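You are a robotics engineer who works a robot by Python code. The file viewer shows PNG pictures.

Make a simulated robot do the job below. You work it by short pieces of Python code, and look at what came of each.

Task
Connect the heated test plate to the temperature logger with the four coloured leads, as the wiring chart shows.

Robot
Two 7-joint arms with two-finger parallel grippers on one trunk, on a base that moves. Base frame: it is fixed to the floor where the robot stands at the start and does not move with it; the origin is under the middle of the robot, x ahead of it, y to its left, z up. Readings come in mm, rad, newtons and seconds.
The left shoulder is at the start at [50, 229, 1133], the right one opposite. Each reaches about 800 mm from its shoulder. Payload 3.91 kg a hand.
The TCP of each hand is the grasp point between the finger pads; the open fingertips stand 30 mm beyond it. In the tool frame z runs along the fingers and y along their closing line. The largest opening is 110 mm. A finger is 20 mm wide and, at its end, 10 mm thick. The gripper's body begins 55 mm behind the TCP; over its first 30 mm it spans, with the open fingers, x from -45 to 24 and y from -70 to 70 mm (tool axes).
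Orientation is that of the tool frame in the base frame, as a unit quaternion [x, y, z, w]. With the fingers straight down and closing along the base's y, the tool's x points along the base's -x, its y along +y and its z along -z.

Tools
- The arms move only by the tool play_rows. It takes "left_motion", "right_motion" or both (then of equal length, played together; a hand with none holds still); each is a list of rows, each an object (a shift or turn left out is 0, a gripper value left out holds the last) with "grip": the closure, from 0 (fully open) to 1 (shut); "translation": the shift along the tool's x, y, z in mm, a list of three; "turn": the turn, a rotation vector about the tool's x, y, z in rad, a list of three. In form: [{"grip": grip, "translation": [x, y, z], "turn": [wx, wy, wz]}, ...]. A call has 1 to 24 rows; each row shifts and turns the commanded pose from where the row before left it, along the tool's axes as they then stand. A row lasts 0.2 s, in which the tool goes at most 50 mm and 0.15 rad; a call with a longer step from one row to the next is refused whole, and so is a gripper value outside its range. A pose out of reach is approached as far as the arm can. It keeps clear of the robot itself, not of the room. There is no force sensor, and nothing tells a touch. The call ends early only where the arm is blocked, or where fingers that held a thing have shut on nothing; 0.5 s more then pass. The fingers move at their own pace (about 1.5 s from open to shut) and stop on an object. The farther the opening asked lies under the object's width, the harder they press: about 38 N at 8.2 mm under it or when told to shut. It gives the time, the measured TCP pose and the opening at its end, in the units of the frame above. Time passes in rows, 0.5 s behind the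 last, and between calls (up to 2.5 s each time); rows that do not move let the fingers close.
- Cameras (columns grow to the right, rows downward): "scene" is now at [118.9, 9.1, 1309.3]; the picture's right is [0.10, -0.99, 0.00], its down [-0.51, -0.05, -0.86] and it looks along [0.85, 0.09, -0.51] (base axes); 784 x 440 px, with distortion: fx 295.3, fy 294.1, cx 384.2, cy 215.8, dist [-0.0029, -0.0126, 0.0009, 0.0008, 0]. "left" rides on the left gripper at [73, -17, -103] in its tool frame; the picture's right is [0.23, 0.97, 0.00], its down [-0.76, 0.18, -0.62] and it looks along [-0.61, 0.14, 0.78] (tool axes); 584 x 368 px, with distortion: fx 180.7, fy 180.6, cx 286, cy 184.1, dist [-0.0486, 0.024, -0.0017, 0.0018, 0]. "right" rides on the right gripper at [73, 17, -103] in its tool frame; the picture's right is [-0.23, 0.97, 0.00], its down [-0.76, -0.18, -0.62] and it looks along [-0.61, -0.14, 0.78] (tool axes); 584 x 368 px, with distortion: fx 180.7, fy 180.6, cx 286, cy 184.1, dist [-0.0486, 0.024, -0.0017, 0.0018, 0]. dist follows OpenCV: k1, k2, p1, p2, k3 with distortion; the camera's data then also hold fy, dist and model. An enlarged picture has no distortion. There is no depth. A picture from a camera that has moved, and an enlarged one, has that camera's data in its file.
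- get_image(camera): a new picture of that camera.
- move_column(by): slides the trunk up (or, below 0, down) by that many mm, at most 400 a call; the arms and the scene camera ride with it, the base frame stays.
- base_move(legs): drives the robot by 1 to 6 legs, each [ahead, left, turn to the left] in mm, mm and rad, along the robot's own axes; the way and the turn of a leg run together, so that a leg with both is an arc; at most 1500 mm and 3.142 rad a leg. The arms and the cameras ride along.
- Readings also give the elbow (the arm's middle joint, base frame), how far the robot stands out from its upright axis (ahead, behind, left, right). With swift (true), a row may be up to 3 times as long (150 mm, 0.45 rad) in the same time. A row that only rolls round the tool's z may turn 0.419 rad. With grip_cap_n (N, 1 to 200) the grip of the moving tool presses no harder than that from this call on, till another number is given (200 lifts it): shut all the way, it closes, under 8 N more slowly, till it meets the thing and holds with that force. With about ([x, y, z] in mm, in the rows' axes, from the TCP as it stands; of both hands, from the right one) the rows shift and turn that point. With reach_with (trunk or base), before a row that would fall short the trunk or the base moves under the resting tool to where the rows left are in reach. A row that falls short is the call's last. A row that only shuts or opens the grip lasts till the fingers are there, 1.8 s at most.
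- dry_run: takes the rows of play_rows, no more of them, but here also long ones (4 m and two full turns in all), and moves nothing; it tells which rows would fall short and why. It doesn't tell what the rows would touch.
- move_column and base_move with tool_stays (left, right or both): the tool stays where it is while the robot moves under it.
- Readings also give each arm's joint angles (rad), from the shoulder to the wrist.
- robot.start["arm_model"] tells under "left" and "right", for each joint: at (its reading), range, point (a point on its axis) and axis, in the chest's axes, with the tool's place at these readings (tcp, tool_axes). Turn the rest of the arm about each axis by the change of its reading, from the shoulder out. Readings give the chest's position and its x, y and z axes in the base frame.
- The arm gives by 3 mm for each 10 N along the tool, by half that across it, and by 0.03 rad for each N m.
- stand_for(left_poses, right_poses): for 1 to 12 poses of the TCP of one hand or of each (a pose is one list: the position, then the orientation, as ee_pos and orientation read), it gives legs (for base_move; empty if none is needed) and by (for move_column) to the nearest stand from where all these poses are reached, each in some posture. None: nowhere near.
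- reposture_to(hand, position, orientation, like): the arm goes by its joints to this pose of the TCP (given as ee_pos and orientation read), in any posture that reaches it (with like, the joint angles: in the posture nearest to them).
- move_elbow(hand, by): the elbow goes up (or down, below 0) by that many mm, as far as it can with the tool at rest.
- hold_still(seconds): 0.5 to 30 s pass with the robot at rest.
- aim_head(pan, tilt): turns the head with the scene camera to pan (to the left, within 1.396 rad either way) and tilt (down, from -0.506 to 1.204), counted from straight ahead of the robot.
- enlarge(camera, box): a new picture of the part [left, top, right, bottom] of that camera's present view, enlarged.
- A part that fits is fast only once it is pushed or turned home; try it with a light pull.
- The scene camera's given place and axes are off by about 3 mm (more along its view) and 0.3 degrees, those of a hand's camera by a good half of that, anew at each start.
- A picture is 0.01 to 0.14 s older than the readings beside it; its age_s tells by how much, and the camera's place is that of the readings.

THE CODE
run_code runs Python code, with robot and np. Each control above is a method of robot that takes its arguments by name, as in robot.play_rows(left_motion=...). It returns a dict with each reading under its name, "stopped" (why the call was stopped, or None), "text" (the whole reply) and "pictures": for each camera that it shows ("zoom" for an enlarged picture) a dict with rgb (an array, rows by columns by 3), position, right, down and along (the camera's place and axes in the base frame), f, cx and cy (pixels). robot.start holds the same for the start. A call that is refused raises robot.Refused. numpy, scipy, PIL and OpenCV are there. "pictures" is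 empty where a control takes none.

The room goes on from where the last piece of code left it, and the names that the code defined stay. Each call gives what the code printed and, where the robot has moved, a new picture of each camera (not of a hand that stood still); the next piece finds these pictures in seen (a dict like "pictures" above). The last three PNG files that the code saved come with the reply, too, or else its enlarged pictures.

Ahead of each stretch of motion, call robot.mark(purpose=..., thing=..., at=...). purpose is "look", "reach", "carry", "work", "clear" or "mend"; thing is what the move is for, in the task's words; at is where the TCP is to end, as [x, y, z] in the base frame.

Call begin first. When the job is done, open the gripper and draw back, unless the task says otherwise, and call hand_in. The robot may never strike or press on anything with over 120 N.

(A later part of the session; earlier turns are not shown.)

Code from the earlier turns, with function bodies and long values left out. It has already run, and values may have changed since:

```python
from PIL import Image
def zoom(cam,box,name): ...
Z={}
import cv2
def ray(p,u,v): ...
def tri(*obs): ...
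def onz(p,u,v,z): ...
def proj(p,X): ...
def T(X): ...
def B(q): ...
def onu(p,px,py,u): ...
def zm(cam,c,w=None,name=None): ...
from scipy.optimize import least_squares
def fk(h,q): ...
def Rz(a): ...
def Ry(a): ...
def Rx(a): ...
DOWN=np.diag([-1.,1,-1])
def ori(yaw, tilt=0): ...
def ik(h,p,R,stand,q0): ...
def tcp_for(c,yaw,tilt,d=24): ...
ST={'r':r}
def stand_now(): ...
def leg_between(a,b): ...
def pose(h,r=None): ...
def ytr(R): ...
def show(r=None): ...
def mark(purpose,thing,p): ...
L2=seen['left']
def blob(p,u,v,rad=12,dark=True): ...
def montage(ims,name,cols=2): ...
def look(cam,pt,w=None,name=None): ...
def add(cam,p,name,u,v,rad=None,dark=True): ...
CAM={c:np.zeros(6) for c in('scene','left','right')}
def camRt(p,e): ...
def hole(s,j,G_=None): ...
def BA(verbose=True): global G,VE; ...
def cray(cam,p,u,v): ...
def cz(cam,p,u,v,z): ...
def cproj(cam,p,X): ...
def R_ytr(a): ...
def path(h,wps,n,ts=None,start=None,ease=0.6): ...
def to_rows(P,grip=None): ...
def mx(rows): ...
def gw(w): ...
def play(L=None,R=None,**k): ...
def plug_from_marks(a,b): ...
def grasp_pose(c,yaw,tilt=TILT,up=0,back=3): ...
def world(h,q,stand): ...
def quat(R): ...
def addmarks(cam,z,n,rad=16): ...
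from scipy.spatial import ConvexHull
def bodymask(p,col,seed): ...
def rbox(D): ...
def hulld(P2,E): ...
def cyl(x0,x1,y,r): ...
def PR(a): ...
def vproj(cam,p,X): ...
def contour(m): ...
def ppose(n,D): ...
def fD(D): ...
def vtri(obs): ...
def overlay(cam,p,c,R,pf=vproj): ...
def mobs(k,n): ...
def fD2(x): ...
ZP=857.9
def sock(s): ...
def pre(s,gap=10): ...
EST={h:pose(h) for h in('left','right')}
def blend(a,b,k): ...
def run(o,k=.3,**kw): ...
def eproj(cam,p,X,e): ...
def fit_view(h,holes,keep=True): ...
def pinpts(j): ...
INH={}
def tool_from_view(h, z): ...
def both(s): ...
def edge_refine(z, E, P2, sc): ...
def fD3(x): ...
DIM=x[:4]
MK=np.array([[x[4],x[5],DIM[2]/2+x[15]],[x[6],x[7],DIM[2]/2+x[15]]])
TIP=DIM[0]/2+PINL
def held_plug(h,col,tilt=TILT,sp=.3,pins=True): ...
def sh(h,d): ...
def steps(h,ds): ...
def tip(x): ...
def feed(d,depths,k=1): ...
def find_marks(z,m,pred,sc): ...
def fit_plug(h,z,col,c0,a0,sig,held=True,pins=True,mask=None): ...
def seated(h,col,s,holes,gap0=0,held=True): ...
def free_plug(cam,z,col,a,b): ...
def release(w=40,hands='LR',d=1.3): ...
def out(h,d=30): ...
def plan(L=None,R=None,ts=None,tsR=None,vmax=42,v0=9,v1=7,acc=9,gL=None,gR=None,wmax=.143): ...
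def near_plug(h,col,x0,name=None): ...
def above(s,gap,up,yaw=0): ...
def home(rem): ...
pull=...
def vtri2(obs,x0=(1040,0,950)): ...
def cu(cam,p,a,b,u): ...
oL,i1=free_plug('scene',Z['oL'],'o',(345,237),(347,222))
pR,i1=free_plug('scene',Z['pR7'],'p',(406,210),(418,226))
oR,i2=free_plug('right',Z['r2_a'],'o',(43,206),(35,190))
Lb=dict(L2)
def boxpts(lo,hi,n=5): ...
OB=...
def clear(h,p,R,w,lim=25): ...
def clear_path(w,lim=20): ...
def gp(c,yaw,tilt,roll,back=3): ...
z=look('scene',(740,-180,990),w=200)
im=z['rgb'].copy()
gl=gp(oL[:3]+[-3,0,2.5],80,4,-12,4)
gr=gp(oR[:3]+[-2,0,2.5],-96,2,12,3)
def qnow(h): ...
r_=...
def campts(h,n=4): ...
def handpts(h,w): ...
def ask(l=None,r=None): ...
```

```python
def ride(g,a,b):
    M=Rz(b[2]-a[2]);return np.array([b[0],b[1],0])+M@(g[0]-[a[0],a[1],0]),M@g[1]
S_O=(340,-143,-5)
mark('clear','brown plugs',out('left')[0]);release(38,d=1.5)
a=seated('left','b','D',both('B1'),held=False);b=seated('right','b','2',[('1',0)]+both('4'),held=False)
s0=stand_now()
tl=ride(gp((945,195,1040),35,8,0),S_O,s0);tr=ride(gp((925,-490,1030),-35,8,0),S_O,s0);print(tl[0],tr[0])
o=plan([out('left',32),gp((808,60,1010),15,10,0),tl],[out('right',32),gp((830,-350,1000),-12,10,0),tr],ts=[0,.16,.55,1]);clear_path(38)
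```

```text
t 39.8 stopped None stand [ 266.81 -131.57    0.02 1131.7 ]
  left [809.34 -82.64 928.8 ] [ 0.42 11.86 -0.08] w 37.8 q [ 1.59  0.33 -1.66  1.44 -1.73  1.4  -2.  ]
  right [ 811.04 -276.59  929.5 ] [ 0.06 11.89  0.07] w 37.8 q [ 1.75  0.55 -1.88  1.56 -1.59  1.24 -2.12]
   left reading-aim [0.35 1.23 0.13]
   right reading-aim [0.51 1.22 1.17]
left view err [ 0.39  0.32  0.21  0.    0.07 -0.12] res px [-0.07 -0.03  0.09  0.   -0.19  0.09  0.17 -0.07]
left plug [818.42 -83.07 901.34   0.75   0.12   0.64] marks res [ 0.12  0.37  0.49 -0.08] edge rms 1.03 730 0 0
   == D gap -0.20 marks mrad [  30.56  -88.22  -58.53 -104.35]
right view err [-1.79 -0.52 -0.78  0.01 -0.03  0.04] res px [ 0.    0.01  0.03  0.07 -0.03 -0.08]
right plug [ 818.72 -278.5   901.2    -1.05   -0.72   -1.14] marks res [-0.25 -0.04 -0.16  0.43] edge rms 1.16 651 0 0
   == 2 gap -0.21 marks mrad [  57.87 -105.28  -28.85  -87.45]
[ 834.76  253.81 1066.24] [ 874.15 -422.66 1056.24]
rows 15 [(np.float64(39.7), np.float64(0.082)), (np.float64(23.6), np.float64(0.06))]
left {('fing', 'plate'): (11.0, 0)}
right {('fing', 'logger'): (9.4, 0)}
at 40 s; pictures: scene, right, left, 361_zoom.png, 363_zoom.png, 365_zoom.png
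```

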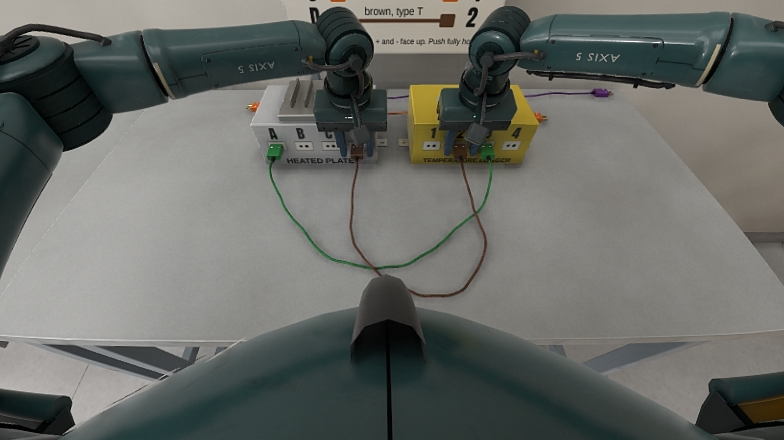

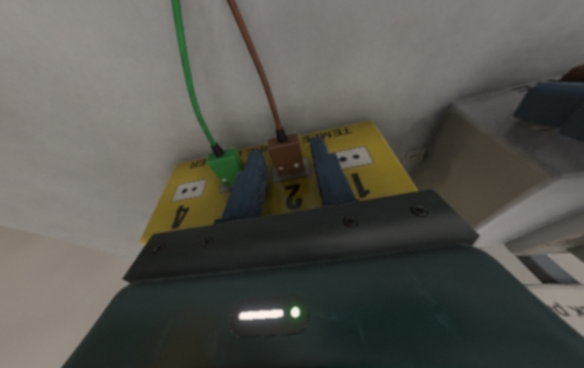

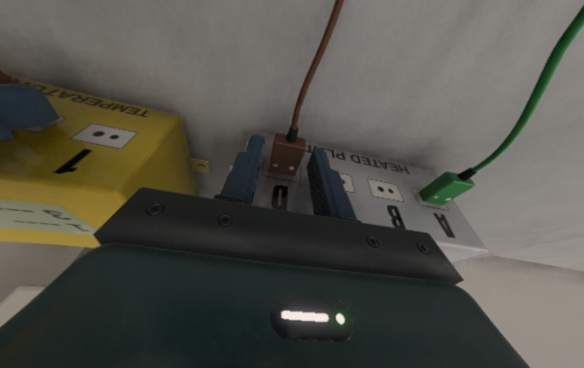

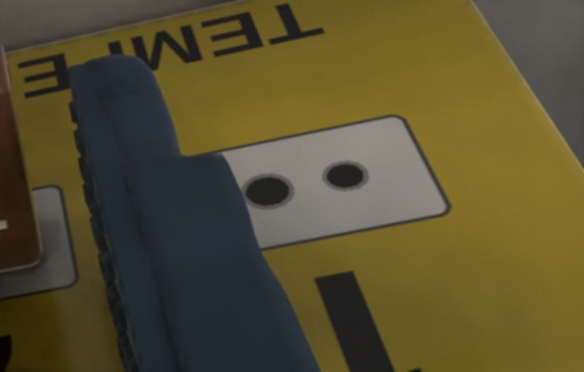

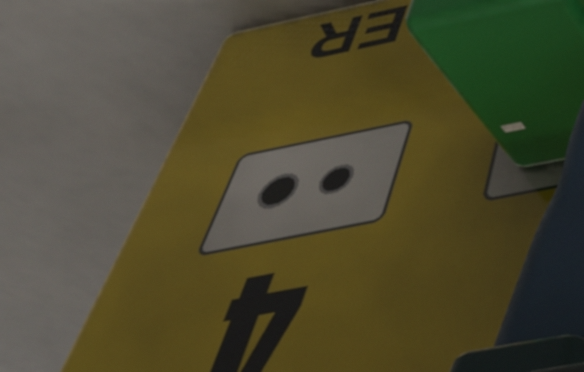

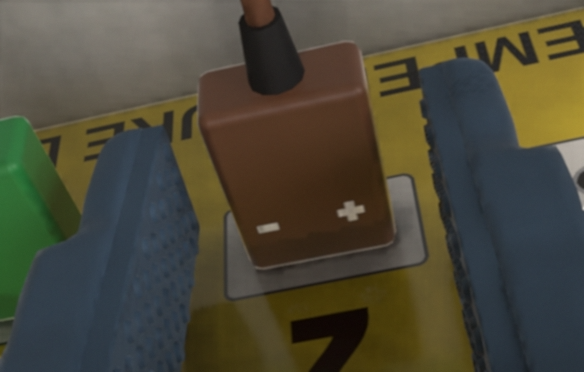

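```python
tl=ride(gp((945,170,1040),35,8,0),S_O,s0)
o=plan([out('left',32),gp((808,50,1010),15,10,0),tl],[out('right',32),gp((830,-350,1000),-12,10,0),tr],ts=[0,.16,.55,1]);clear_path(38)
mark('reach','orange lead, both plugs',gl[0])
st=run(o)
def drive(*stands,**k):
    s=[stand_now()[:3]]+list(stands)
    ST['r']=robot.base_move(legs=[leg_between(a,b) for a,b in zip(s[:-1],s[1:])],**k);show()
    for h in EST: EST[h]=pose(h)
    return ST['r']['stopped']
if not st: drive(S_O)
```

```text
rows 14 [(np.float64(40.9), np.float64(0.09)), (np.float64(25.6), np.float64(0.067))]
left {('fing', 'plate'): (11.0, 0)}
right {('fing', 'logger'): (9.4, 0)}
t 43.0 stopped None stand [ 266.9  -131.61    0.02 1132.5 ]
  left [ 838.26  230.49 1063.8 ] [40.24  7.96 -0.32] w 37.8 q [ 1.83  0.82 -1.6   1.2  -1.59  1.71 -2.07]
  right [ 873.37 -423.27 1054.9 ] [-29.85   7.68   0.1 ] w 37.8 q [ 1.91  0.59 -1.84  1.05 -1.4   1.56 -2.19]
   left reading-aim [ 1.31  1.58 -2.44]
   right reading-aim [-0.78 -0.6  -1.34]
t 44.2 stopped None stand [ 337.16 -146.25   -5.3  1131.7 ]
  left [ 940.1   168.66 1064.9 ] [35.13  8.01 -0.12] w 37.8 q [ 1.83  0.81 -1.6   1.19 -1.59  1.71 -2.07]
  right [ 919.73 -485.14 1054.9 ] [-34.8    7.82   0.1 ] w 37.8 q [ 1.91  0.59 -1.84  1.06 -1.4   1.56 -2.19]
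at 44 s; pictures: scene, right, left
```

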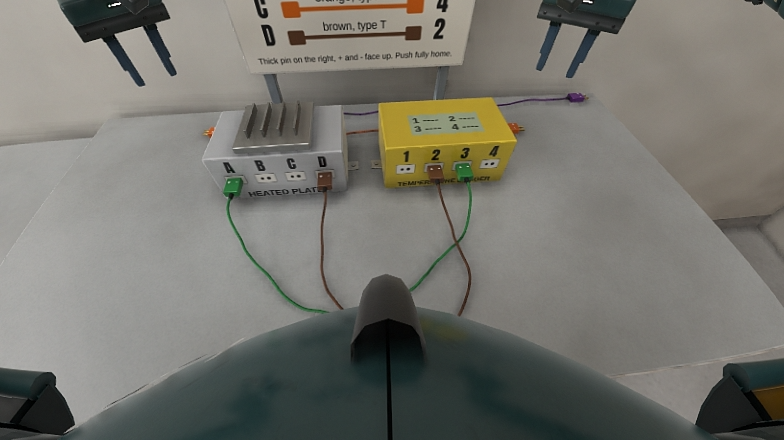

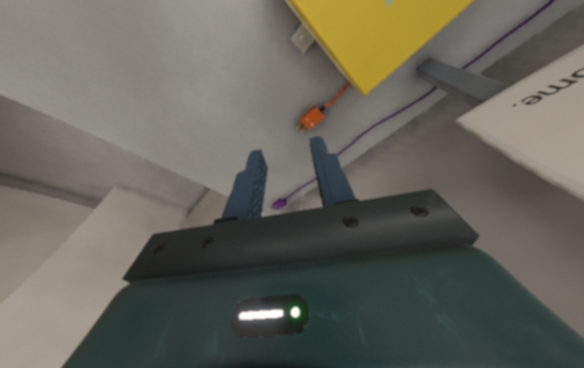

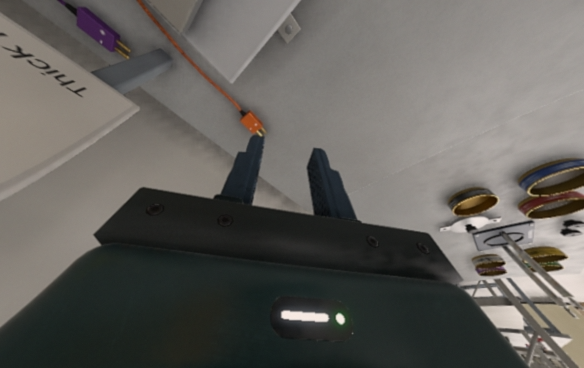

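```python
Z['oL8']=look('left',oL[:3]);Z['oR8']=look('right',oR[:3]);Z['pL8']=look('left',(1093,-40,858));Z['post8']=look('right',(1060,-332,860));Z['chL']=look('left',(1046,58,982));Z['chR']=look('right',(1046,-369,982))
oL2,i1=fit_plug('left',Z['oL8'],'o',oL[:3],oL[3:],[10,10,.5,10,.1,.1],held=False,pins=False)
oR2,i2=fit_plug('right',Z['oR8'],'o',oR[:3],oR[3:],[10,10,.5,10,.1,.1],held=False,pins=False)
montage([i1,i2,Z['pL8'],Z['post8'],Z['chL'],Z['chR']],'z1.png')
L8=seen['left'];R8=seen['right']
print([T(onz(L8,*a,853.3))[:2] for a in[(238,107),(215,87),(185,55),(160,27),(140,2)]])
```

```text
left plug [1037.74  173.28  858.77   86.03    0.03    0.02] marks res [0.12 0.11 0.22 0.26] edge rms 0.39 459 0 0
right plug [ 992.81 -493.77  859.42  -93.95    0.01    0.01] marks res [ 0.02  0.1  -0.29 -0.08] edge rms 0.40 480 0 0
[array([1034.26,  139.24]), array([1036.14,   94.84]), array([1031.46,   42.14]), array([1027.16,    6.38]), array([1022.09,  -17.42])]
at 44 s; pictures: z1.png
```

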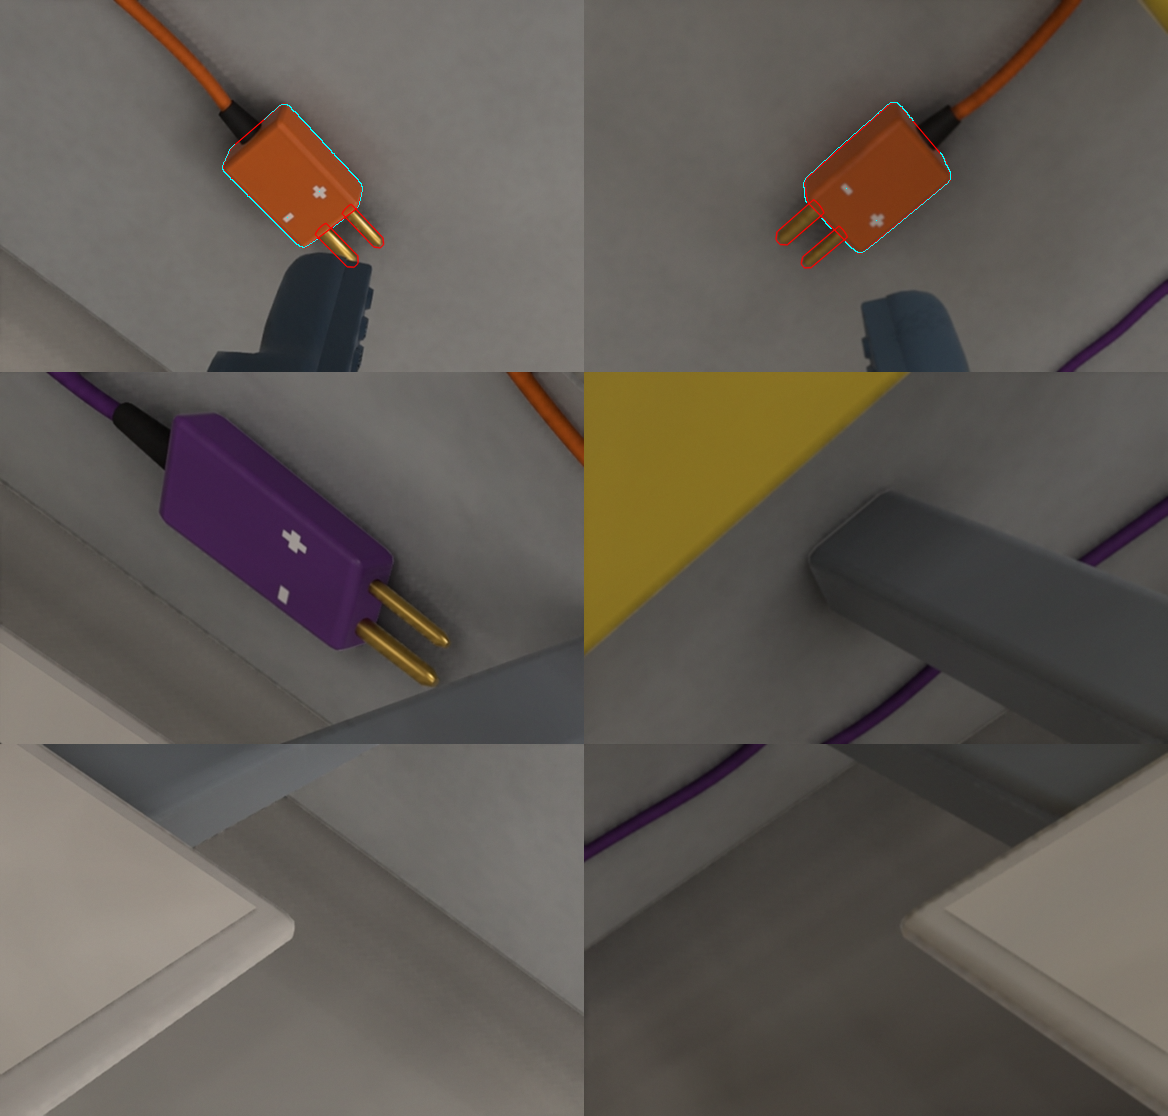

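```python
print('post',[cz('right',Z['post8'],*a,851.4) for a in[(302,118),(225,185),(242,233)]])
pL,i1=free_plug('left',Z['pL8'],'p',(294,169),(283,223))
print('chart L',vtri2([('chart','scene',(214,428)),('chartb','scene',(76,178)),('chL','left',(290,175))]))
cl=np.array([1037.8,174,ZP]);cr=np.array([993.2,-494,ZP])
def GL(d=(0,0,0),yaw=83,roll=-12): return gp(cl+[-2,0,2.3]+d,yaw,8,roll,4)
def GR(d=(0,0,0),yaw=-95,roll=12): return gp(cr+[-1.5,0,2.3]+d,yaw,8,roll,3)
wl=[GL((-22,6,95),74,-9),GL((-2,1,28)),GL((0,0,5))];wr=[GR((-16,-4,95),-84,9),GR((-1,-1,28)),GR((0,0,5))]
o=plan(wl,wr,ts=[0,.5,.82,1],gL=gw(41),gR=gw(41));clear_path(41,30)
print(robot.dry_run(left_motion=o['L'],right_motion=o['R'])['text'])
ul=[GL(),GL((-15,-2,90)),GL((-55,-4,225)),GL((-200,-10,245),roll=-4),GL((-350,-30,200),roll=0),gp((680,70,960),50,8,0),gp((795,-31,901),0,8,0)]
ur=[GR(),GR((-3,0,90)),GR((-20,0,225)),GR((-160,0,245),roll=4),GR((-310,0,200),roll=0),gp((680,-440,960),-50,8,0),gp((795,-383,901),0,8,0)]
print(robot.dry_run(left_motion=to_rows([EST['left']]+wl+ul),right_motion=to_rows([EST['right']]+wr+ur))['text'])
for h,W_ in(('left',ul),('right',ur)):
    q=qnow(h)
    for g in W_: q,e=ik(h,*g,stand_now(),q);print(h,q,round(e,1),clear(h,*g,24))
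```

```text
post [array([1053.95, -325.61,  851.4 ]), array([1054.68, -343.09,  851.4 ]), array([1069.11, -344.17,  851.4 ])]
left plug [1092.29  -40.2   857.88   91.93    0.32    0.06] marks res [ 1.12  1.21 -0.33 -0.37] edge rms 0.60 828 190 230
chart L (array([1046.11,   59.18,  982.17]), np.float64(1.2))
rows 14 [(np.float64(26.7), np.float64(0.105)), (np.float64(25.9), np.float64(0.132))]
left {('cam', 'chart'): (12.3, 14), ('fing', 'table'): (3.5, 14), ('cam', 'postL'): (29.7, 14), ('body', 'plate'): (29.3, 14)}
right {('fing', 'table'): (3.5, 14), ('body', 'logger'): (27.4, 14), ('cam', 'logger'): (23.0, 14)}
every row is in reach
every row is in reach
left [ 1.49  0.55 -1.64  0.7  -1.7   1.26 -1.4 ] 0.0 [('fing', 'table', 0.2), ('cam', 'chart', 12.3)]
left [ 1.65  0.64 -1.63  0.88 -1.7   1.43 -1.34] 0.0 []
left [ 1.88  0.7  -1.59  1.01 -1.66  1.69 -1.3 ] 0.0 []
left [ 2.    0.99 -1.55  1.6  -1.48  1.95 -0.99] 0.0 []
left [ 2.03  1.26 -1.54  2.21 -1.25  1.97 -0.62] 0.0 []
left [ 1.81  1.13 -1.65  2.41 -1.51  1.67 -0.91] 0.0 []
left [ 1.65  0.75 -1.72  1.97 -1.69  1.42 -1.82] 0.0 []
right [ 1.57  0.33 -1.92  0.62 -1.49  1.21 -1.24] 0.0 [('fing', 'table', 0.2), ('cam', 'logger', 19.0)]
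right [ 1.73  0.37 -1.9   0.69 -1.47  1.36 -1.24] 0.0 []
right [ 1.94  0.34 -1.86  0.63 -1.43  1.59 -1.31] 0.0 []
right [ 2.14  0.73 -1.87  1.37 -1.34  1.77 -0.99] 0.0 []
right [ 2.24  1.12 -1.87  2.02 -1.27  1.83 -0.71] 0.0 []
right [ 2.04  1.1  -1.94  2.25 -1.51  1.53 -1.24] 0.0 []
right [ 1.81  0.79 -1.93  1.86 -1.58  1.26 -2.18] 0.0 []
at 44 s; pictures: scene
```

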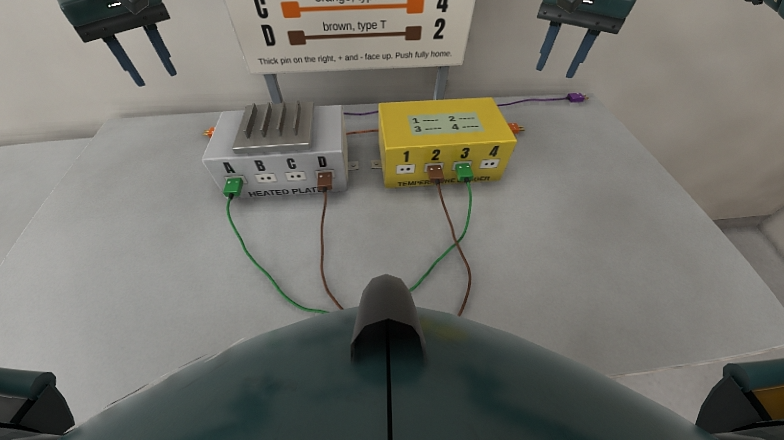

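```python
def GL(d=(0,0,0),yaw=83,roll=-12): return gp(cl+[-2,0,2.3]+d,yaw,6,roll,4)
wl=[GL((-22,6,95),74,-9),GL((-2,1,28)),GL((0,0,5))]
o=plan(wl,wr,ts=[0,.5,.82,1],gL=gw(41),gR=gw(41));clear_path(41,30)
mark('reach','orange lead, both plugs',GL()[0]);run(o)
a,i1=near_plug('left','o',np.r_[cl,86,0,0]);b,i2=near_plug('right','o',np.r_[cr,-94,0,0]);montage([i1,i2],'z1.png')
```

```text
rows 14 [(np.float64(26.6), np.float64(0.105)), (np.float64(25.9), np.float64(0.132))]
left {('cam', 'chart'): (13.4, 14), ('fing', 'table'): (3.8, 14)}
right {('fing', 'table'): (3.5, 14), ('body', 'logger'): (27.4, 14), ('cam', 'logger'): (23.0, 14)}
t 47.4 stopped None stand [ 337.57 -146.33   -5.3  1131.7 ]
  left [1028.6   166.94  891.1 ] [ 83.96   5.7  -11.9 ] w 40.9 q [ 1.49  0.57 -1.62  0.73 -1.68  1.27 -1.41]
  right [ 987.14 -487.65  892.5 ] [-96.45   7.98  11.98] w 40.8 q [ 1.58  0.37 -1.91  0.69 -1.51  1.22 -1.21]
   left reading-aim [-0.93 -1.01  0.12]
   right reading-aim [ 0.29 -0.79  1.63]
left plug [1037.47  172.41  858.97   86.23   -0.07    0.25] marks res [ 0.25  0.58 -0.38  0.3 ] edge rms 0.54 636 66 99
   in tool [-3.15 -1.34 33.6 ] yaw diff 2.27
right plug [ 994.21 -492.33  860.49  -93.69   -0.27    0.06] marks res [ 0.8  -0.05 -0.65  0.63] edge rms 0.69 660 65 85
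   in tool [ 0.63  0.69 33.1 ] yaw diff 2.76
at 47 s; pictures: scene, right, left, z1.png
```

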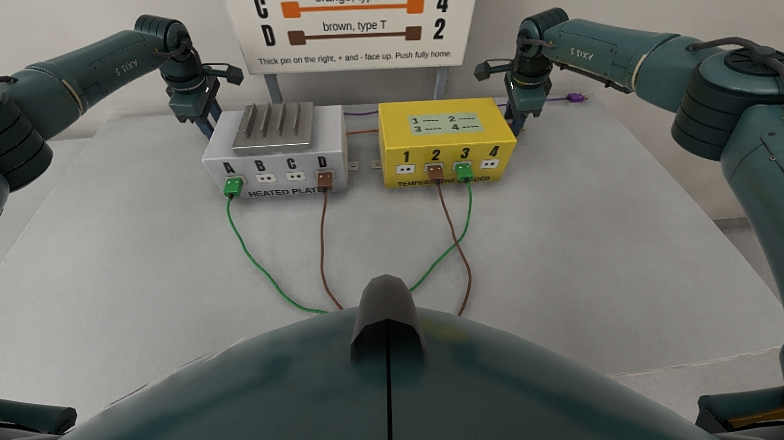

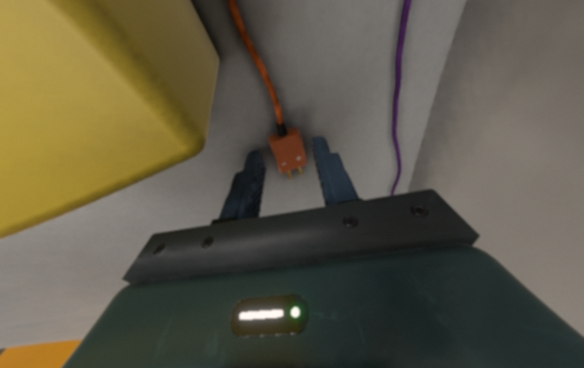

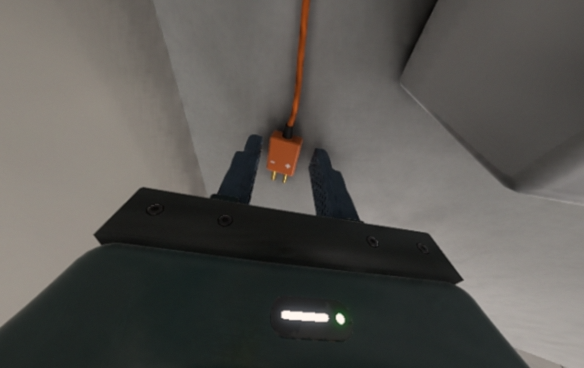

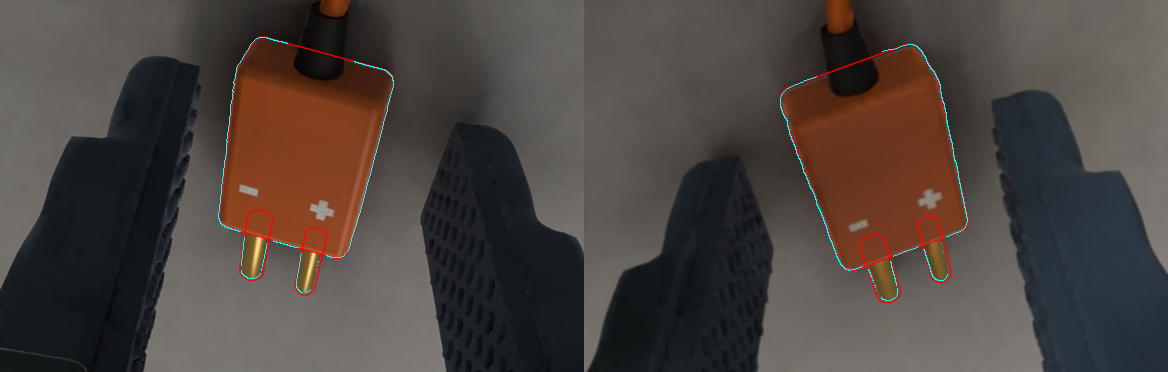

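```python
L_=steps('left',[[.5,0,-3],[.8,0,-5]]);R_=steps('right',[[0,1.5,-3],[0,2,-5]])
for r_ in L_+R_: r_['grip']=gw(31)
run({'L':L_+[{'grip':1.}],'R':R_+[{'grip':1.}]})
def inhand(h,col,tilt,rolls=(0,),pins=True,sp=2):
    p,R=pose(h);z=look(h,p+R@[-6,0,27],w=110);p,R=tool_from_view(h,z);best=None
    for ro in rolls:
        Rp=R@DOWN.T@Ry(tilt)@Rx(ro);a=ytr(Rp@DOWN);c=p+R[:,2]*27.5+Rp@[3,0,0]
        x,im=fit_plug(h,z,col,c,a,np.array([3,3,2,1.5,sp,6]),pins=pins)
        rel=ytr((R@DOWN.T@Ry(tilt)).T@PR(x[3:])@DOWN);print('   in hand',R.T@(x[:3]-p),'rel ypr',rel,'marks',ST['mo'].ravel())
    INH[h]=(R.T@(x[:3]-p),R.T@PR(x[3:]));return x,im,z
a=inhand('left','o',6,(12,0));b=inhand('right','o',8,(-12,0));montage([a[2],b[2],a[1],b[1]],'z1.png')
```

```text
t 48.6 stopped None stand [ 337.57 -146.33   -5.3  1131.7 ]
  left [1029.64  165.14  885.5 ] [ 84.44   5.65 -11.92] w 25.2 q [ 1.48  0.56 -1.62  0.72 -1.68  1.26 -1.41]
  right [ 986.76 -485.16  885.2 ] [-96.48   8.16  12.12] w 24.7 q [ 1.58  0.37 -1.91  0.69 -1.52  1.21 -1.21]
   left reading-aim [-0.42 -2.51 -0.52]
   right reading-aim [-0.18 -0.06 -1.16]
left plug [1036.21  173.15  858.41   84.78   -0.08    0.13] marks res [ 0.28  0.4  -0.3   0.09] edge rms 0.61 229 87 104
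   in hand [-5.9   0.11 28.4 ] rel ypr [ 1.51  0.47 11.98] marks [  21.17  -74.46  -64.44 -100.08]
left plug [1036.74  173.31  858.18   79.01    1.57   -9.09] marks res [ 0.1  -0.62 -0.76  0.75] edge rms 1.33 218 28 9
   in hand [-6.09 -0.35 28.75] rel ypr [-4.48  0.9   2.75] marks [  21.17  -74.46  -64.44 -100.08]
right plug [ 993.51 -493.53  859.79  -94.9    -0.09   -0.2 ] marks res [ 0.67 -0.26 -0.8   0.05] edge rms 1.01 232 65 83
   in hand [-3.87  1.98 27.25] rel ypr [ -0.18  -0.4  -12.19] marks [  68.38 -111.28  -15.12  -81.17]
right plug [ 993.94 -493.79  859.61  -89.31    1.87    8.19] marks res [ 1.09  0.45 -0.36 -0.99] edge rms 1.45 202 28 7
   in hand [-4.05  2.38 27.55] rel ypr [ 5.69  0.36 -3.71] marks [  68.38 -111.28  -15.12  -81.17]
at 49 s; pictures: scene, right, left, z1.png
```

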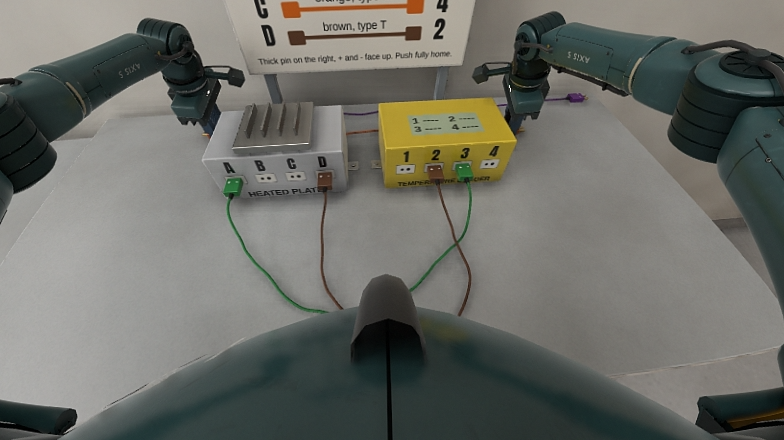

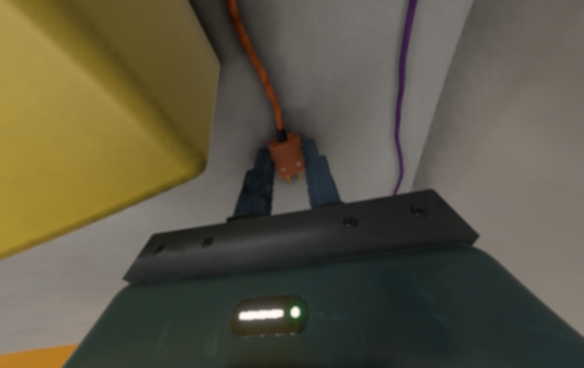

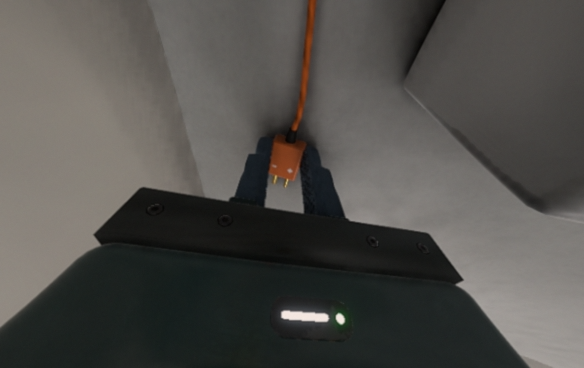

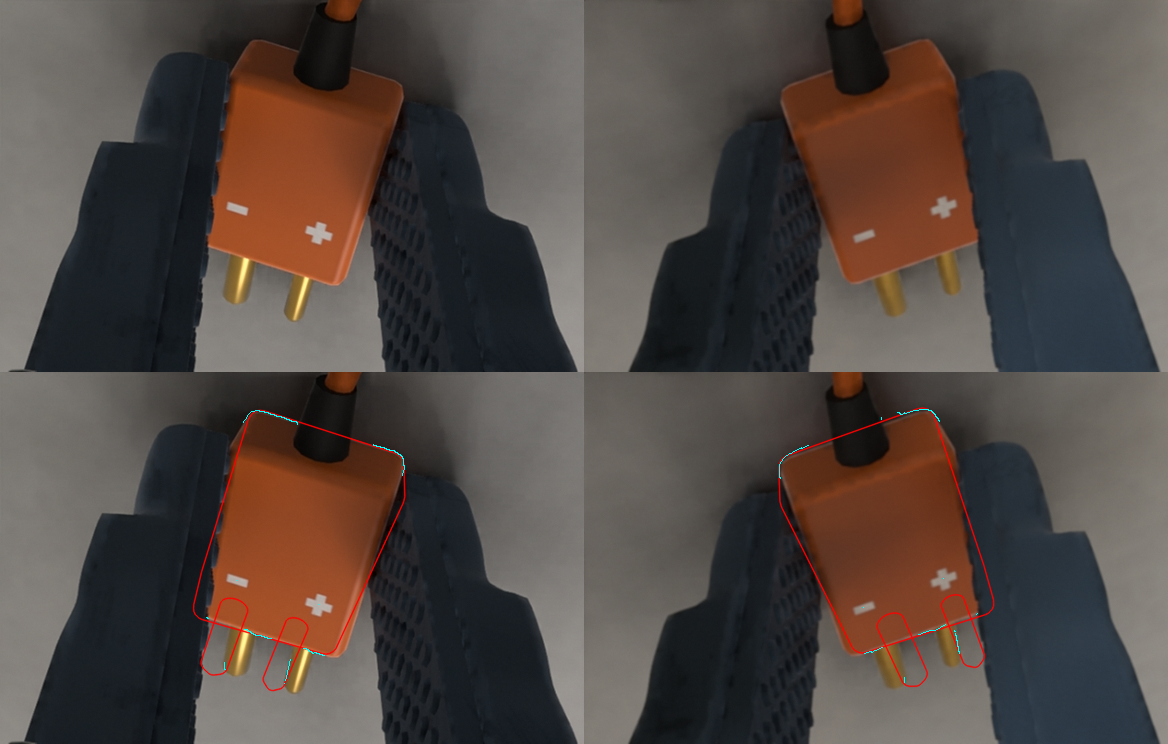

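```python
ul=[GL((-12,-2,70)),GL((-42,-5,175)),GL((-75,-7,230))]
ur=[GR((-1,1,70)),GR((-12,1,175)),GR((-33,1,230))]
o=plan(ul,ur,ts=[0,.3,.72,1],vmax=30);clear_path(25,30)
mark('carry','orange lead out from behind the boxes',ul[-1][0]);run(o)
```

```text
rows 12 [(np.float64(28.1), np.float64(0.001)), (np.float64(27.4), np.float64(0.001))]
left {('fing', 'table'): (0.3, 0), ('cam', 'chart'): (12.8, 0)}
right {('fing', 'table'): (0.3, 0), ('body', 'logger'): (24.8, 0), ('cam', 'logger'): (18.9, 0)}
t 51.5 stopped None stand [ 337.57 -146.33   -5.3  1131.8 ]
  left [ 954.91  160.91 1117.5 ] [ 84.44   5.65 -11.92] w 25.2 q [ 1.9   0.77 -1.57  1.14 -1.61  1.71 -1.24]
  right [ 953.05 -486.05 1115.6 ] [-97.04   8.01  12.09] w 24.7 q [ 1.98  0.44 -1.87  0.81 -1.43  1.59 -1.22]
   left reading-aim [ 0.38 -0.04  1.52]
   right reading-aim [-0.8  -0.19 -0.27]
at 51 s; pictures: scene, right, left
```

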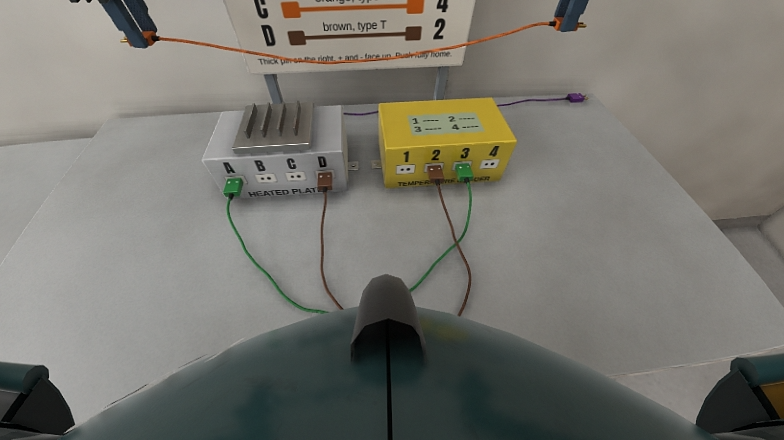

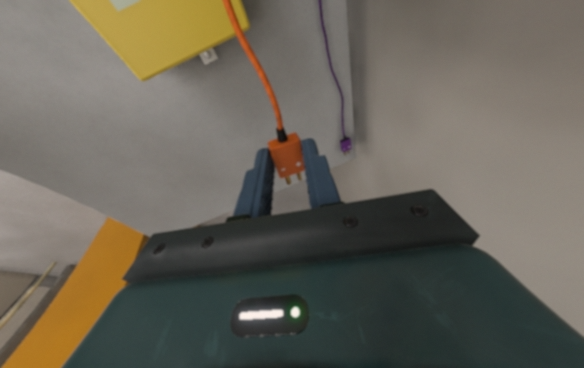

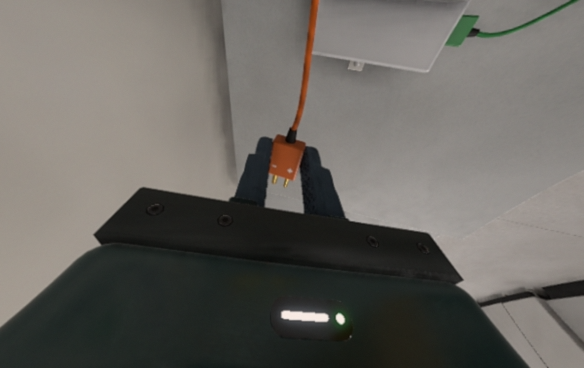

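```python
a=inhand('left','o',6,(12,),sp=.3);b=inhand('right','o',8,(-12,),sp=.3)
Z['pR9']=look('right',pR[:3])
INH['left']=(np.array([-5.2,0,28.6]),INH['left'][1]);INH['right']=(np.array([-3.8,.6,28.2]),INH['right'][1])
def hp(h,c,yaw,pitch=0,roll=0):
    R=PR([yaw,pitch,roll])@INH[h][1].T;return np.array(c,float)-R@INH[h][0],R
def at(h,s,gap,up=0,yaw=0): return hp(h,sock(s)-[TIP+gap,0,-up],yaw+.08)
wl=[hp('left',(810,160,1075),80),hp('left',(715,135,990),64),hp('left',(725,45,950),34),at('left','C',16,32,2),at('left','C',5)]
wr=[hp('right',(810,-493,1075),-88),hp('right',(715,-480,990),-68),hp('right',(725,-425,950),-36),at('right','4',16,30,-2),at('right','4',5)]
o=plan(wl,wr,ts=[0,.22,.45,.66,.88,1]);clear_path(25,30)
t_=robot.dry_run(left_motion=o['L'],right_motion=o['R'])['text'];print(t_)
print(clear('left',*at('left','C',-15.5),38),clear('right',*at('right','4',-15.5),38))
if t_.startswith('every'):
    mark('carry','orange lead to plate C and logger 4',wl[-1][0]);run(o)
    montage([look('left',sock('C')-[22,0,0],w=130),look('right',sock('4')-[22,0,0],w=130)],'z1.png')
```

```text
left plug [ 961.41  168.42 1089.31   84.69   -0.16    0.21] marks res [-0.06  0.19 -0.09  0.21] edge rms 0.43 223 105 121
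   in hand [-5.29  0.34 29.41] rel ypr [ 1.44  0.37 12.06] marks [ 21.18 -74.09 -64.51 -99.98]
right plug [ 958.11 -495.46 1088.26  -95.68   -0.15   -0.49] marks res [-0.11 -0.15 -0.11  0.01] edge rms 0.36 225 79 114
   in hand [-4.83  0.12 28.95] rel ypr [ -0.37  -0.26 -12.46] marks [  68.29 -111.37  -15.34  -81.33]
rows 21 [(np.float64(41.1), np.float64(0.134)), (np.float64(41.0), np.float64(0.14))]
left {('body', 'slab'): (15.7, 21), ('body', 'plate'): (24.4, 21)}
right {}
every row is in reach
[('fing', 'plate', 12.1), ('fing', 'slab', 24.7), ('body', 'plate', 22.7), ('body', 'slab', 9.0), ('body', 'fins', 17.2)] [('fing', 'logger', 10.5)]
t 56.2 stopped None stand [ 337.57 -146.33   -5.3  1131.7 ]
  left [790.18 -23.69 927.4 ] [ -0.19   6.12 -11.93] w 25.2 q [ 1.6   0.88 -1.67  1.99 -1.61  1.26 -1.96]
  right [ 791.08 -388.93  927.6 ] [-1.62  8.43 12.85] w 24.7 q [ 1.81  0.93 -1.94  1.87 -1.44  1.1  -2.33]
   left reading-aim [ 0.32  1.02 -1.27]
   right reading-aim [ 0.52  0.36 -0.35]
at 56 s; pictures: scene, right, left, z1.png
```

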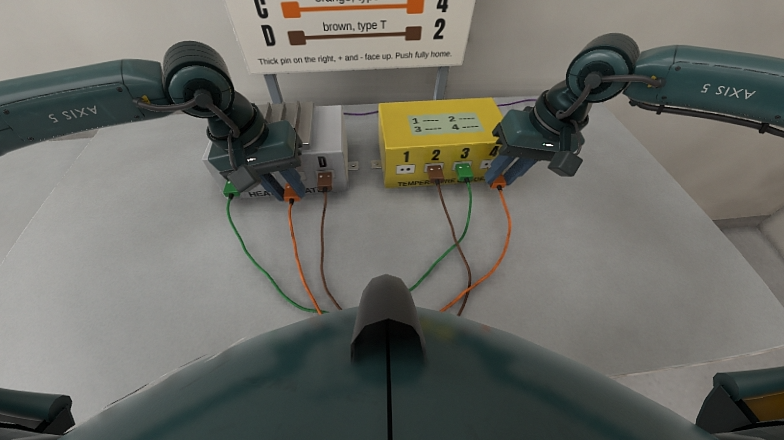

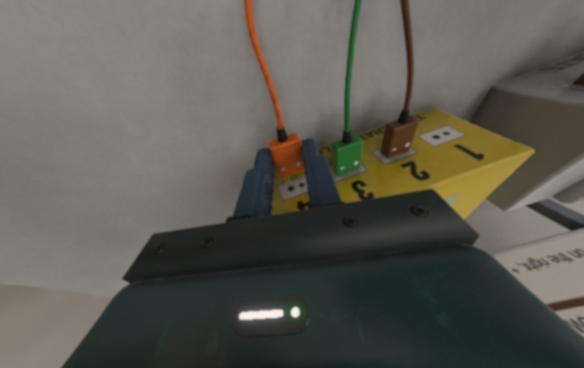

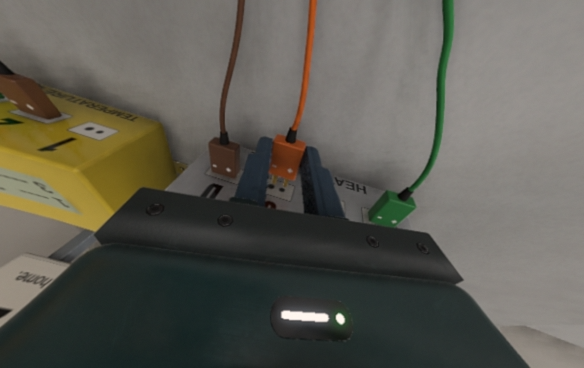

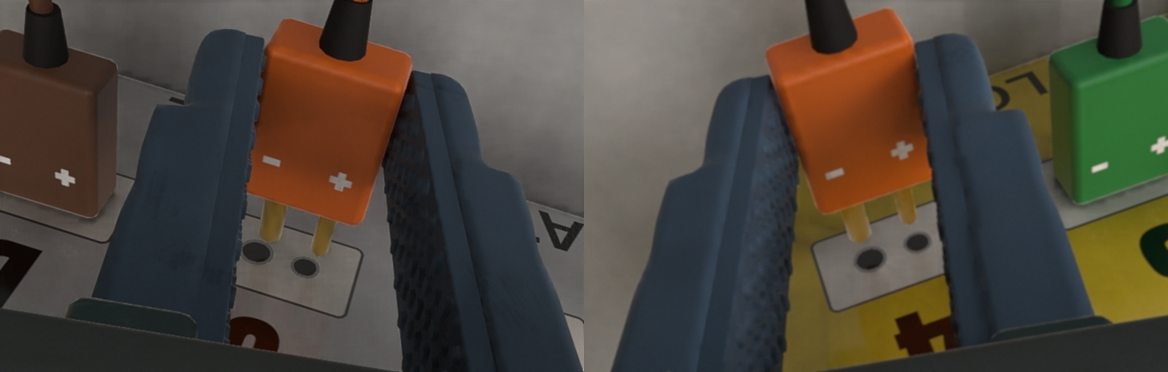

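```python
def vRt(h,z): return camRt(z,CAM[h]+VE.get((h,tuple(z['position'])),0))
INC={}
for h,(x,_,z) in(('left',a),('right',b)):
    R,t=vRt(h,z);INC[h]=(R.T@(x[:3]-t),R.T@PR(x[3:]))
def plug_now(h,col,pins=True):
    p,R=pose(h);z=look(h,p+R@[-6,0,27],w=110);R,t=vRt(h,z);c=t+R@INC[h][0];an=ytr(R@INC[h][1]@DOWN);x0=np.r_[c,an]
    x,im=fit_plug(h,z,col,c,an,[1,1,1,1,.5,1],pins=pins);print('   rigid',x0,'tip',tip(x0),'refit tip',tip(x),'marks',ST['mo'].ravel())
    return x0,x,z,overlay(h,z,c,PR(an))
fit_view('left',both('C1'));fit_view('right',both('41'))
A_=plug_now('left','o');B_=plug_now('right','o',False)
dl=sock('C')-(tip(A_[0])+tip(A_[1]))/2;dr=sock('4')-(tip(B_[0])+tip(B_[1]))/2;print(dl,dr)
montage([A_[3],B_[3]],'z1.png')
```

```text
left view err [ 0.31 -1.33 -0.61  0.06 -0.15  0.02] res px [-1.21 -0.06  1.63  0.07 -0.17 -0.02  0.12  0.01]
right view err [ 0.78  0.4  -0.5  -0.    0.02  0.06] res px [ 0.04  0.05 -0.04 -0.06  0.06  0.01 -0.05  0.  ]
left plug [798.36 -28.6  900.73   0.07   0.19   0.16] marks res [ 0.08  0.05 -0.07  0.13] edge rms 0.41 226 91 107
   rigid [798.74 -28.67 900.4    0.03   0.27   0.21] tip [830.88 -28.65 900.55] refit tip [830.51 -28.56 900.84] marks [  21.64  -74.36  -64.25 -100.3 ]
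right plug [ 797.65 -382.82  900.07   -0.68    0.61    0.14] marks res [ 0.23 -0.   -0.18  0.14] edge rms 0.37 226 0 0
   rigid [ 797.69 -382.78  899.93   -0.1     0.37    0.04] tip [ 829.83 -382.84  900.13] refit tip [ 829.79 -383.2   900.42] marks [  67.59 -110.59  -15.93  -81.23]
[ 4.29 -2.13  0.68] [5.7  0.28 1.1 ]
at 56 s; pictures: z1.png
```

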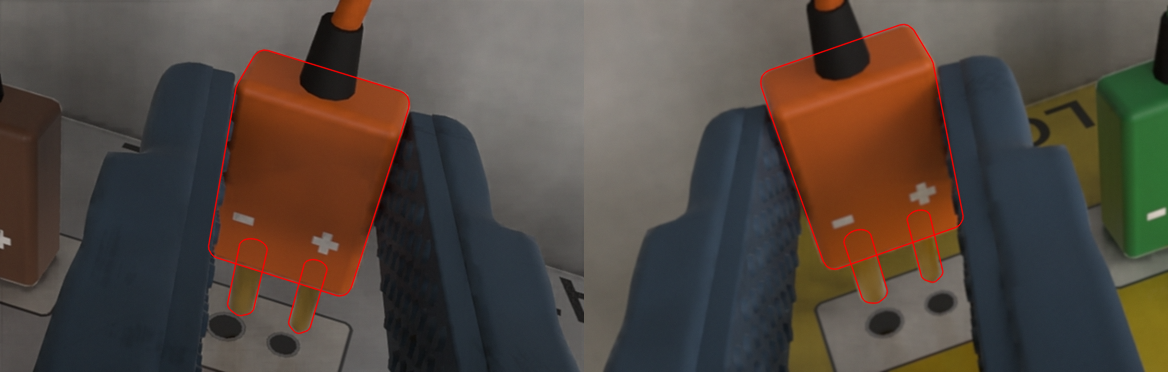

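```python
fit_view('left',[('C',0)]+both('1'),False);A_=plug_now('left','o');dl=sock('C')-(tip(A_[0])+tip(A_[1]))/2;print(dl)
assert np.abs(dl-[4.3,-2.1,.7]).max()<1
mark('work','orange plugs into C and 4',sh('left',dl+[15,0,0])[0])
run({'L':steps('left',feed(dl,[-.5,2,4.2])),'R':steps('right',feed(dr,[-.5,2,4.2]))},k=0)
def fit_view2(h,holes,plugs):
    ob=[]
    for s,j in holes:
        z=look(h,sock(s));u,v=cproj(h,z,hole(s,j));sp=np.linalg.norm(np.diff(cproj(h,z,[hole(s,0),hole(s,1)]),axis=0))
        u,v=blob(z,u,v,rad=sp*.36);u,v=blob(z,u,v,rad=sp*.27);ob.append((z,hole(s,j),u,v,.4))
    for s,col in plugs:
        c=sock(s)-[DIM[0]/2-.25,0,0];z=look(h,c);pm=cproj(h,z,MK+c);sc=np.linalg.norm(pm[0]-pm[1])/13.4
        mo=find_marks(z,bodymask(z,col,cproj(h,z,c+[-4,0,6.5])),pm,sc)
        for X,q in zip(MK+c,mo): ob.append((z,X,*q,1.))
    f=lambda e:np.r_[np.concatenate([(eproj(h,z,X,e)-[u,v])/s_ for z,X,u,v,s_ in ob]),e/[3,3,3,.003,.003,.003]]
    r_=least_squares(f,np.zeros(6),x_scale='jac',loss='soft_l1',f_scale=2);VE[(h,tuple(z['position']))]=r_.x
    print(h,'view err',r_.x*[1,1,1,57.3,57.3,57.3],'res',r_.fun[:-6])
fit_view2('left',both('1'),[('A','g'),('D','b')]);fit_view2('right',both('1'),[('3','g'),('2','b')])
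A_=plug_now('left','o',False);B_=plug_now('right','o',False)
dl=sock('C')-tip(A_[1]);dr=sock('4')-tip(B_[1]);print(dl,dr)
montage([A_[2],B_[2]],'z1.png')
```

```text
left view err [-0.28 -1.47 -0.96  0.02 -0.01  0.03] res px [-0.    0.    0.    0.01 -0.   -0.01]
left plug [798.16 -28.83 900.99   0.16   0.19   0.28] marks res [ 0.11  0.04 -0.1   0.13] edge rms 0.42 225 88 106
   rigid [798.53 -28.9  900.67   0.12   0.27   0.31] tip [830.67 -28.83 900.82] refit tip [830.31 -28.74 901.1 ] marks [  21.59  -74.35  -64.22 -100.31]
[ 4.5  -1.95  0.42]
t 57.3 stopped None stand [ 337.57 -146.33   -5.3  1131.8 ]
  left [798.3  -24.49 928.8 ] [ -0.07   6.24 -11.85] w 24.8 q [ 1.59  0.86 -1.66  1.96 -1.6   1.27 -1.97]
  right [ 800.18 -387.86  929.8 ] [-1.71  8.28 12.77] w 24.7 q [ 1.8   0.91 -1.93  1.83 -1.42  1.1  -2.35]
   left reading-aim [-0.36  1.87  0.1 ]
   right reading-aim [-0.43  1.04  0.85]
left view err [ 0.53  0.55 -0.54  0.06 -0.16 -0.14] res [-0.4  -0.22  0.35 -0.07  0.07 -0.28  0.02 -0.57 -0.11  1.22  0.13  0.47]
right view err [-1.02 -0.4  -0.38  0.09  0.26  0.  ] res [ 0.2  -0.1   0.32 -0.34  0.09 -0.38  0.57 -0.57 -1.2   0.95 -0.92  1.3 ]
left plug [806.72 -30.69 901.33   0.11   0.63   0.04] marks res [ 0.11  0.09 -0.11  0.18] edge rms 0.46 228 0 0
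   rigid [807.   -30.7  901.11   0.04   0.26   0.21] tip [839.15 -30.68 901.26] refit tip [838.86 -30.63 901.69] marks [  21.42  -74.62  -64.41 -100.41]
right plug [ 806.5  -383.07  901.92   -0.62    0.67    0.17] marks res [ 0.17  0.14 -0.03  0.12] edge rms 0.40 226 0 0
   rigid [ 806.64 -383.01  901.64    0.04    0.35    0.11] tip [ 838.78 -382.98  901.83] refit tip [ 838.64 -383.42  902.29] marks [  67.67 -110.63  -16.18  -81.12]
[-3.87 -0.11 -0.31] [-3.14  0.68 -0.91]
at 57 s; pictures: scene, right, left, z1.png
```

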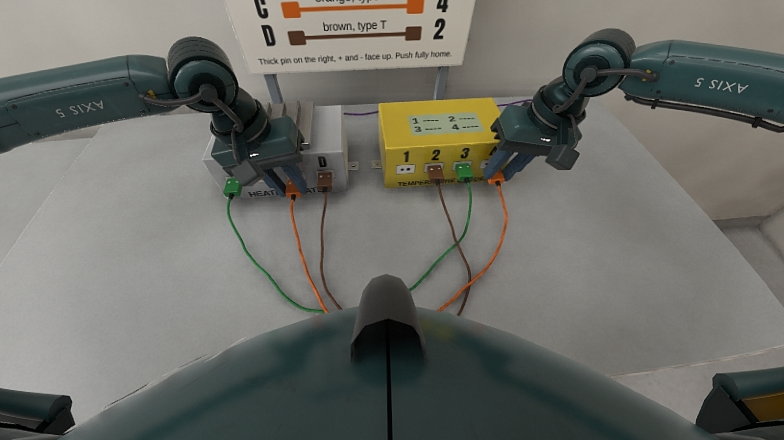

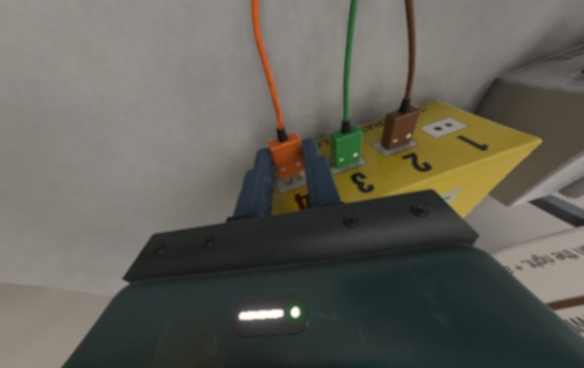

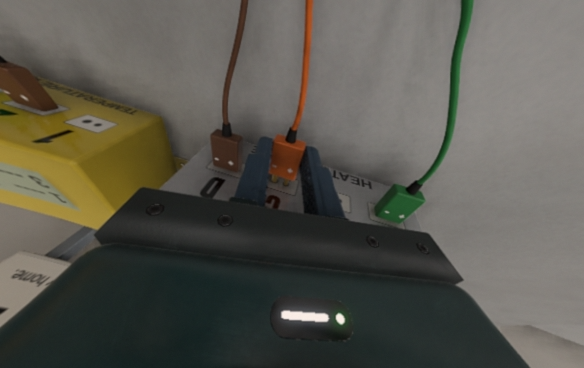

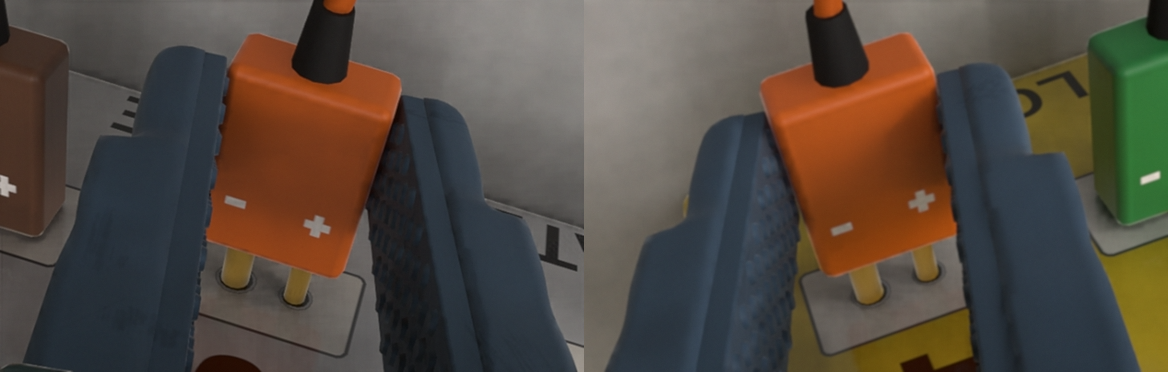

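```python
def seated2(h,col,s,holes,plugs,held=True):
    fit_view2(h,holes,plugs);c=sock(s)-[DIM[0]/2,0,0];z=look(h,c+[5,0,0],w=110)
    x,im=fit_plug(h,z,col,c,[0,0,0],[5,.3,.05,.5,.2,.3],held=held,pins=False)
    gap=sock(s)[0]-x[0]-DIM[0]/2;print('   ==',s,'gap %.2f'%gap,'marks mrad',ST['mo'].ravel());return gap,z,im
def chk(held=True): return seated2('left','o','C',both('1'),[('A','g'),('D','b')],held),seated2('right','o','4',both('1'),[('3','g'),('2','b')],held)
mark('work','orange plugs home in C and 4',sh('left',[11.5,0,0])[0])
run({'L':steps('left',home(11.3)),'R':steps('right',home(11.7))},k=0)
a,b=chk()
if max(a[0],b[0])<-0.1:
    mark('work','light pull on the orange plugs',sh('left',[-7.6,0,0])[0])
    run({'L':steps('left',pull),'R':steps('right',pull)},k=0)
    a,b=chk()
montage([a[1],b[1],a[2],b[2]],'z1.png')
```

```text
t 58.8 stopped None stand [ 337.53 -146.42   -5.3  1132.9 ]
  left [810.52 -24.98 929.5 ] [ -0.32   5.22 -11.72] w 24.7 q [ 1.59  0.84 -1.66  1.89 -1.57  1.28 -2.02]
  right [ 812.26 -387.73  930.9 ] [-1.27  7.32 12.45] w 24.7 q [ 1.78  0.86 -1.92  1.75 -1.39  1.13 -2.4 ]
   left reading-aim [-5.63  1.38  0.8 ]
   right reading-aim [-6.26  1.17  1.95]
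left view err [ 0.27  1.32  0.59  0.06 -0.12 -0.  ] res [-0.51 -0.31  0.5  -0.1  -0.04 -0.33  0.17 -0.51 -0.11  1.59 -0.01  0.54]
left plug [818.37 -30.56 901.41  -0.03   0.3    0.06] marks res [-0.06  0.13  0.1  -0.01] edge rms 1.16 179 0 0
   == C gap -0.22 marks mrad [  21.8   -74.5   -64.39 -100.12]
right view err [-1.23  0.65 -0.85  0.05  0.18  0.03] res [ 0.1   0.15  0.29 -0.41 -0.06 -0.28  0.43 -0.28 -0.8   0.44 -0.56  0.81]
right plug [ 819.21 -382.62  901.45   -0.38    0.57    0.17] marks res [-0.01  0.08  0.11 -0.15] edge rms 0.75 220 0 0
   == 4 gap -0.55 marks mrad [  67.53 -110.54  -16.27  -81.25]
t 59.6 stopped None stand [ 340.71 -146.69   -5.3  1131.6 ]
  left [810.08 -25.   929.  ] [  0.03   6.11 -11.83] w 24.7 q [ 1.59  0.85 -1.65  1.91 -1.59  1.27 -2.  ]
  right [ 810.93 -388.22  930.4 ] [-1.36  8.29 12.62] w 24.7 q [ 1.81  0.87 -1.95  1.77 -1.4   1.1  -2.38]
   left reading-aim [1.53 1.36 0.3 ]
   right reading-aim [0.01 0.68 1.45]
left view err [ 0.26  1.14  0.8   0.05 -0.11 -0.08] res [-0.4  -0.25  0.38 -0.04  0.14 -0.17 -0.07 -0.59 -0.03  1.33  0.01  0.31]
left plug [818.07 -30.61 901.4    0.17   0.35   0.  ] marks res [-0.05  0.46  0.04  0.01] edge rms 1.34 179 0 0
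   == C gap 0.08 marks mrad [  21.68  -74.69  -64.57 -100.12]
right view err [-0.59 -0.38  0.14  0.08  0.18 -0.01] res [ 0.01 -0.08  0.37 -0.36  0.15 -0.41  0.27 -0.5  -0.75  0.86 -0.62  1.35]
right plug [ 818.97 -382.41  901.41   -0.52    0.53    0.09] marks res [0.23 0.33 0.08 0.58] edge rms 0.87 228 0 0
   == 4 gap -0.31 marks mrad [  67.51 -110.82  -16.37  -81.65]
at 60 s; pictures: scene, right, left, z1.png
```

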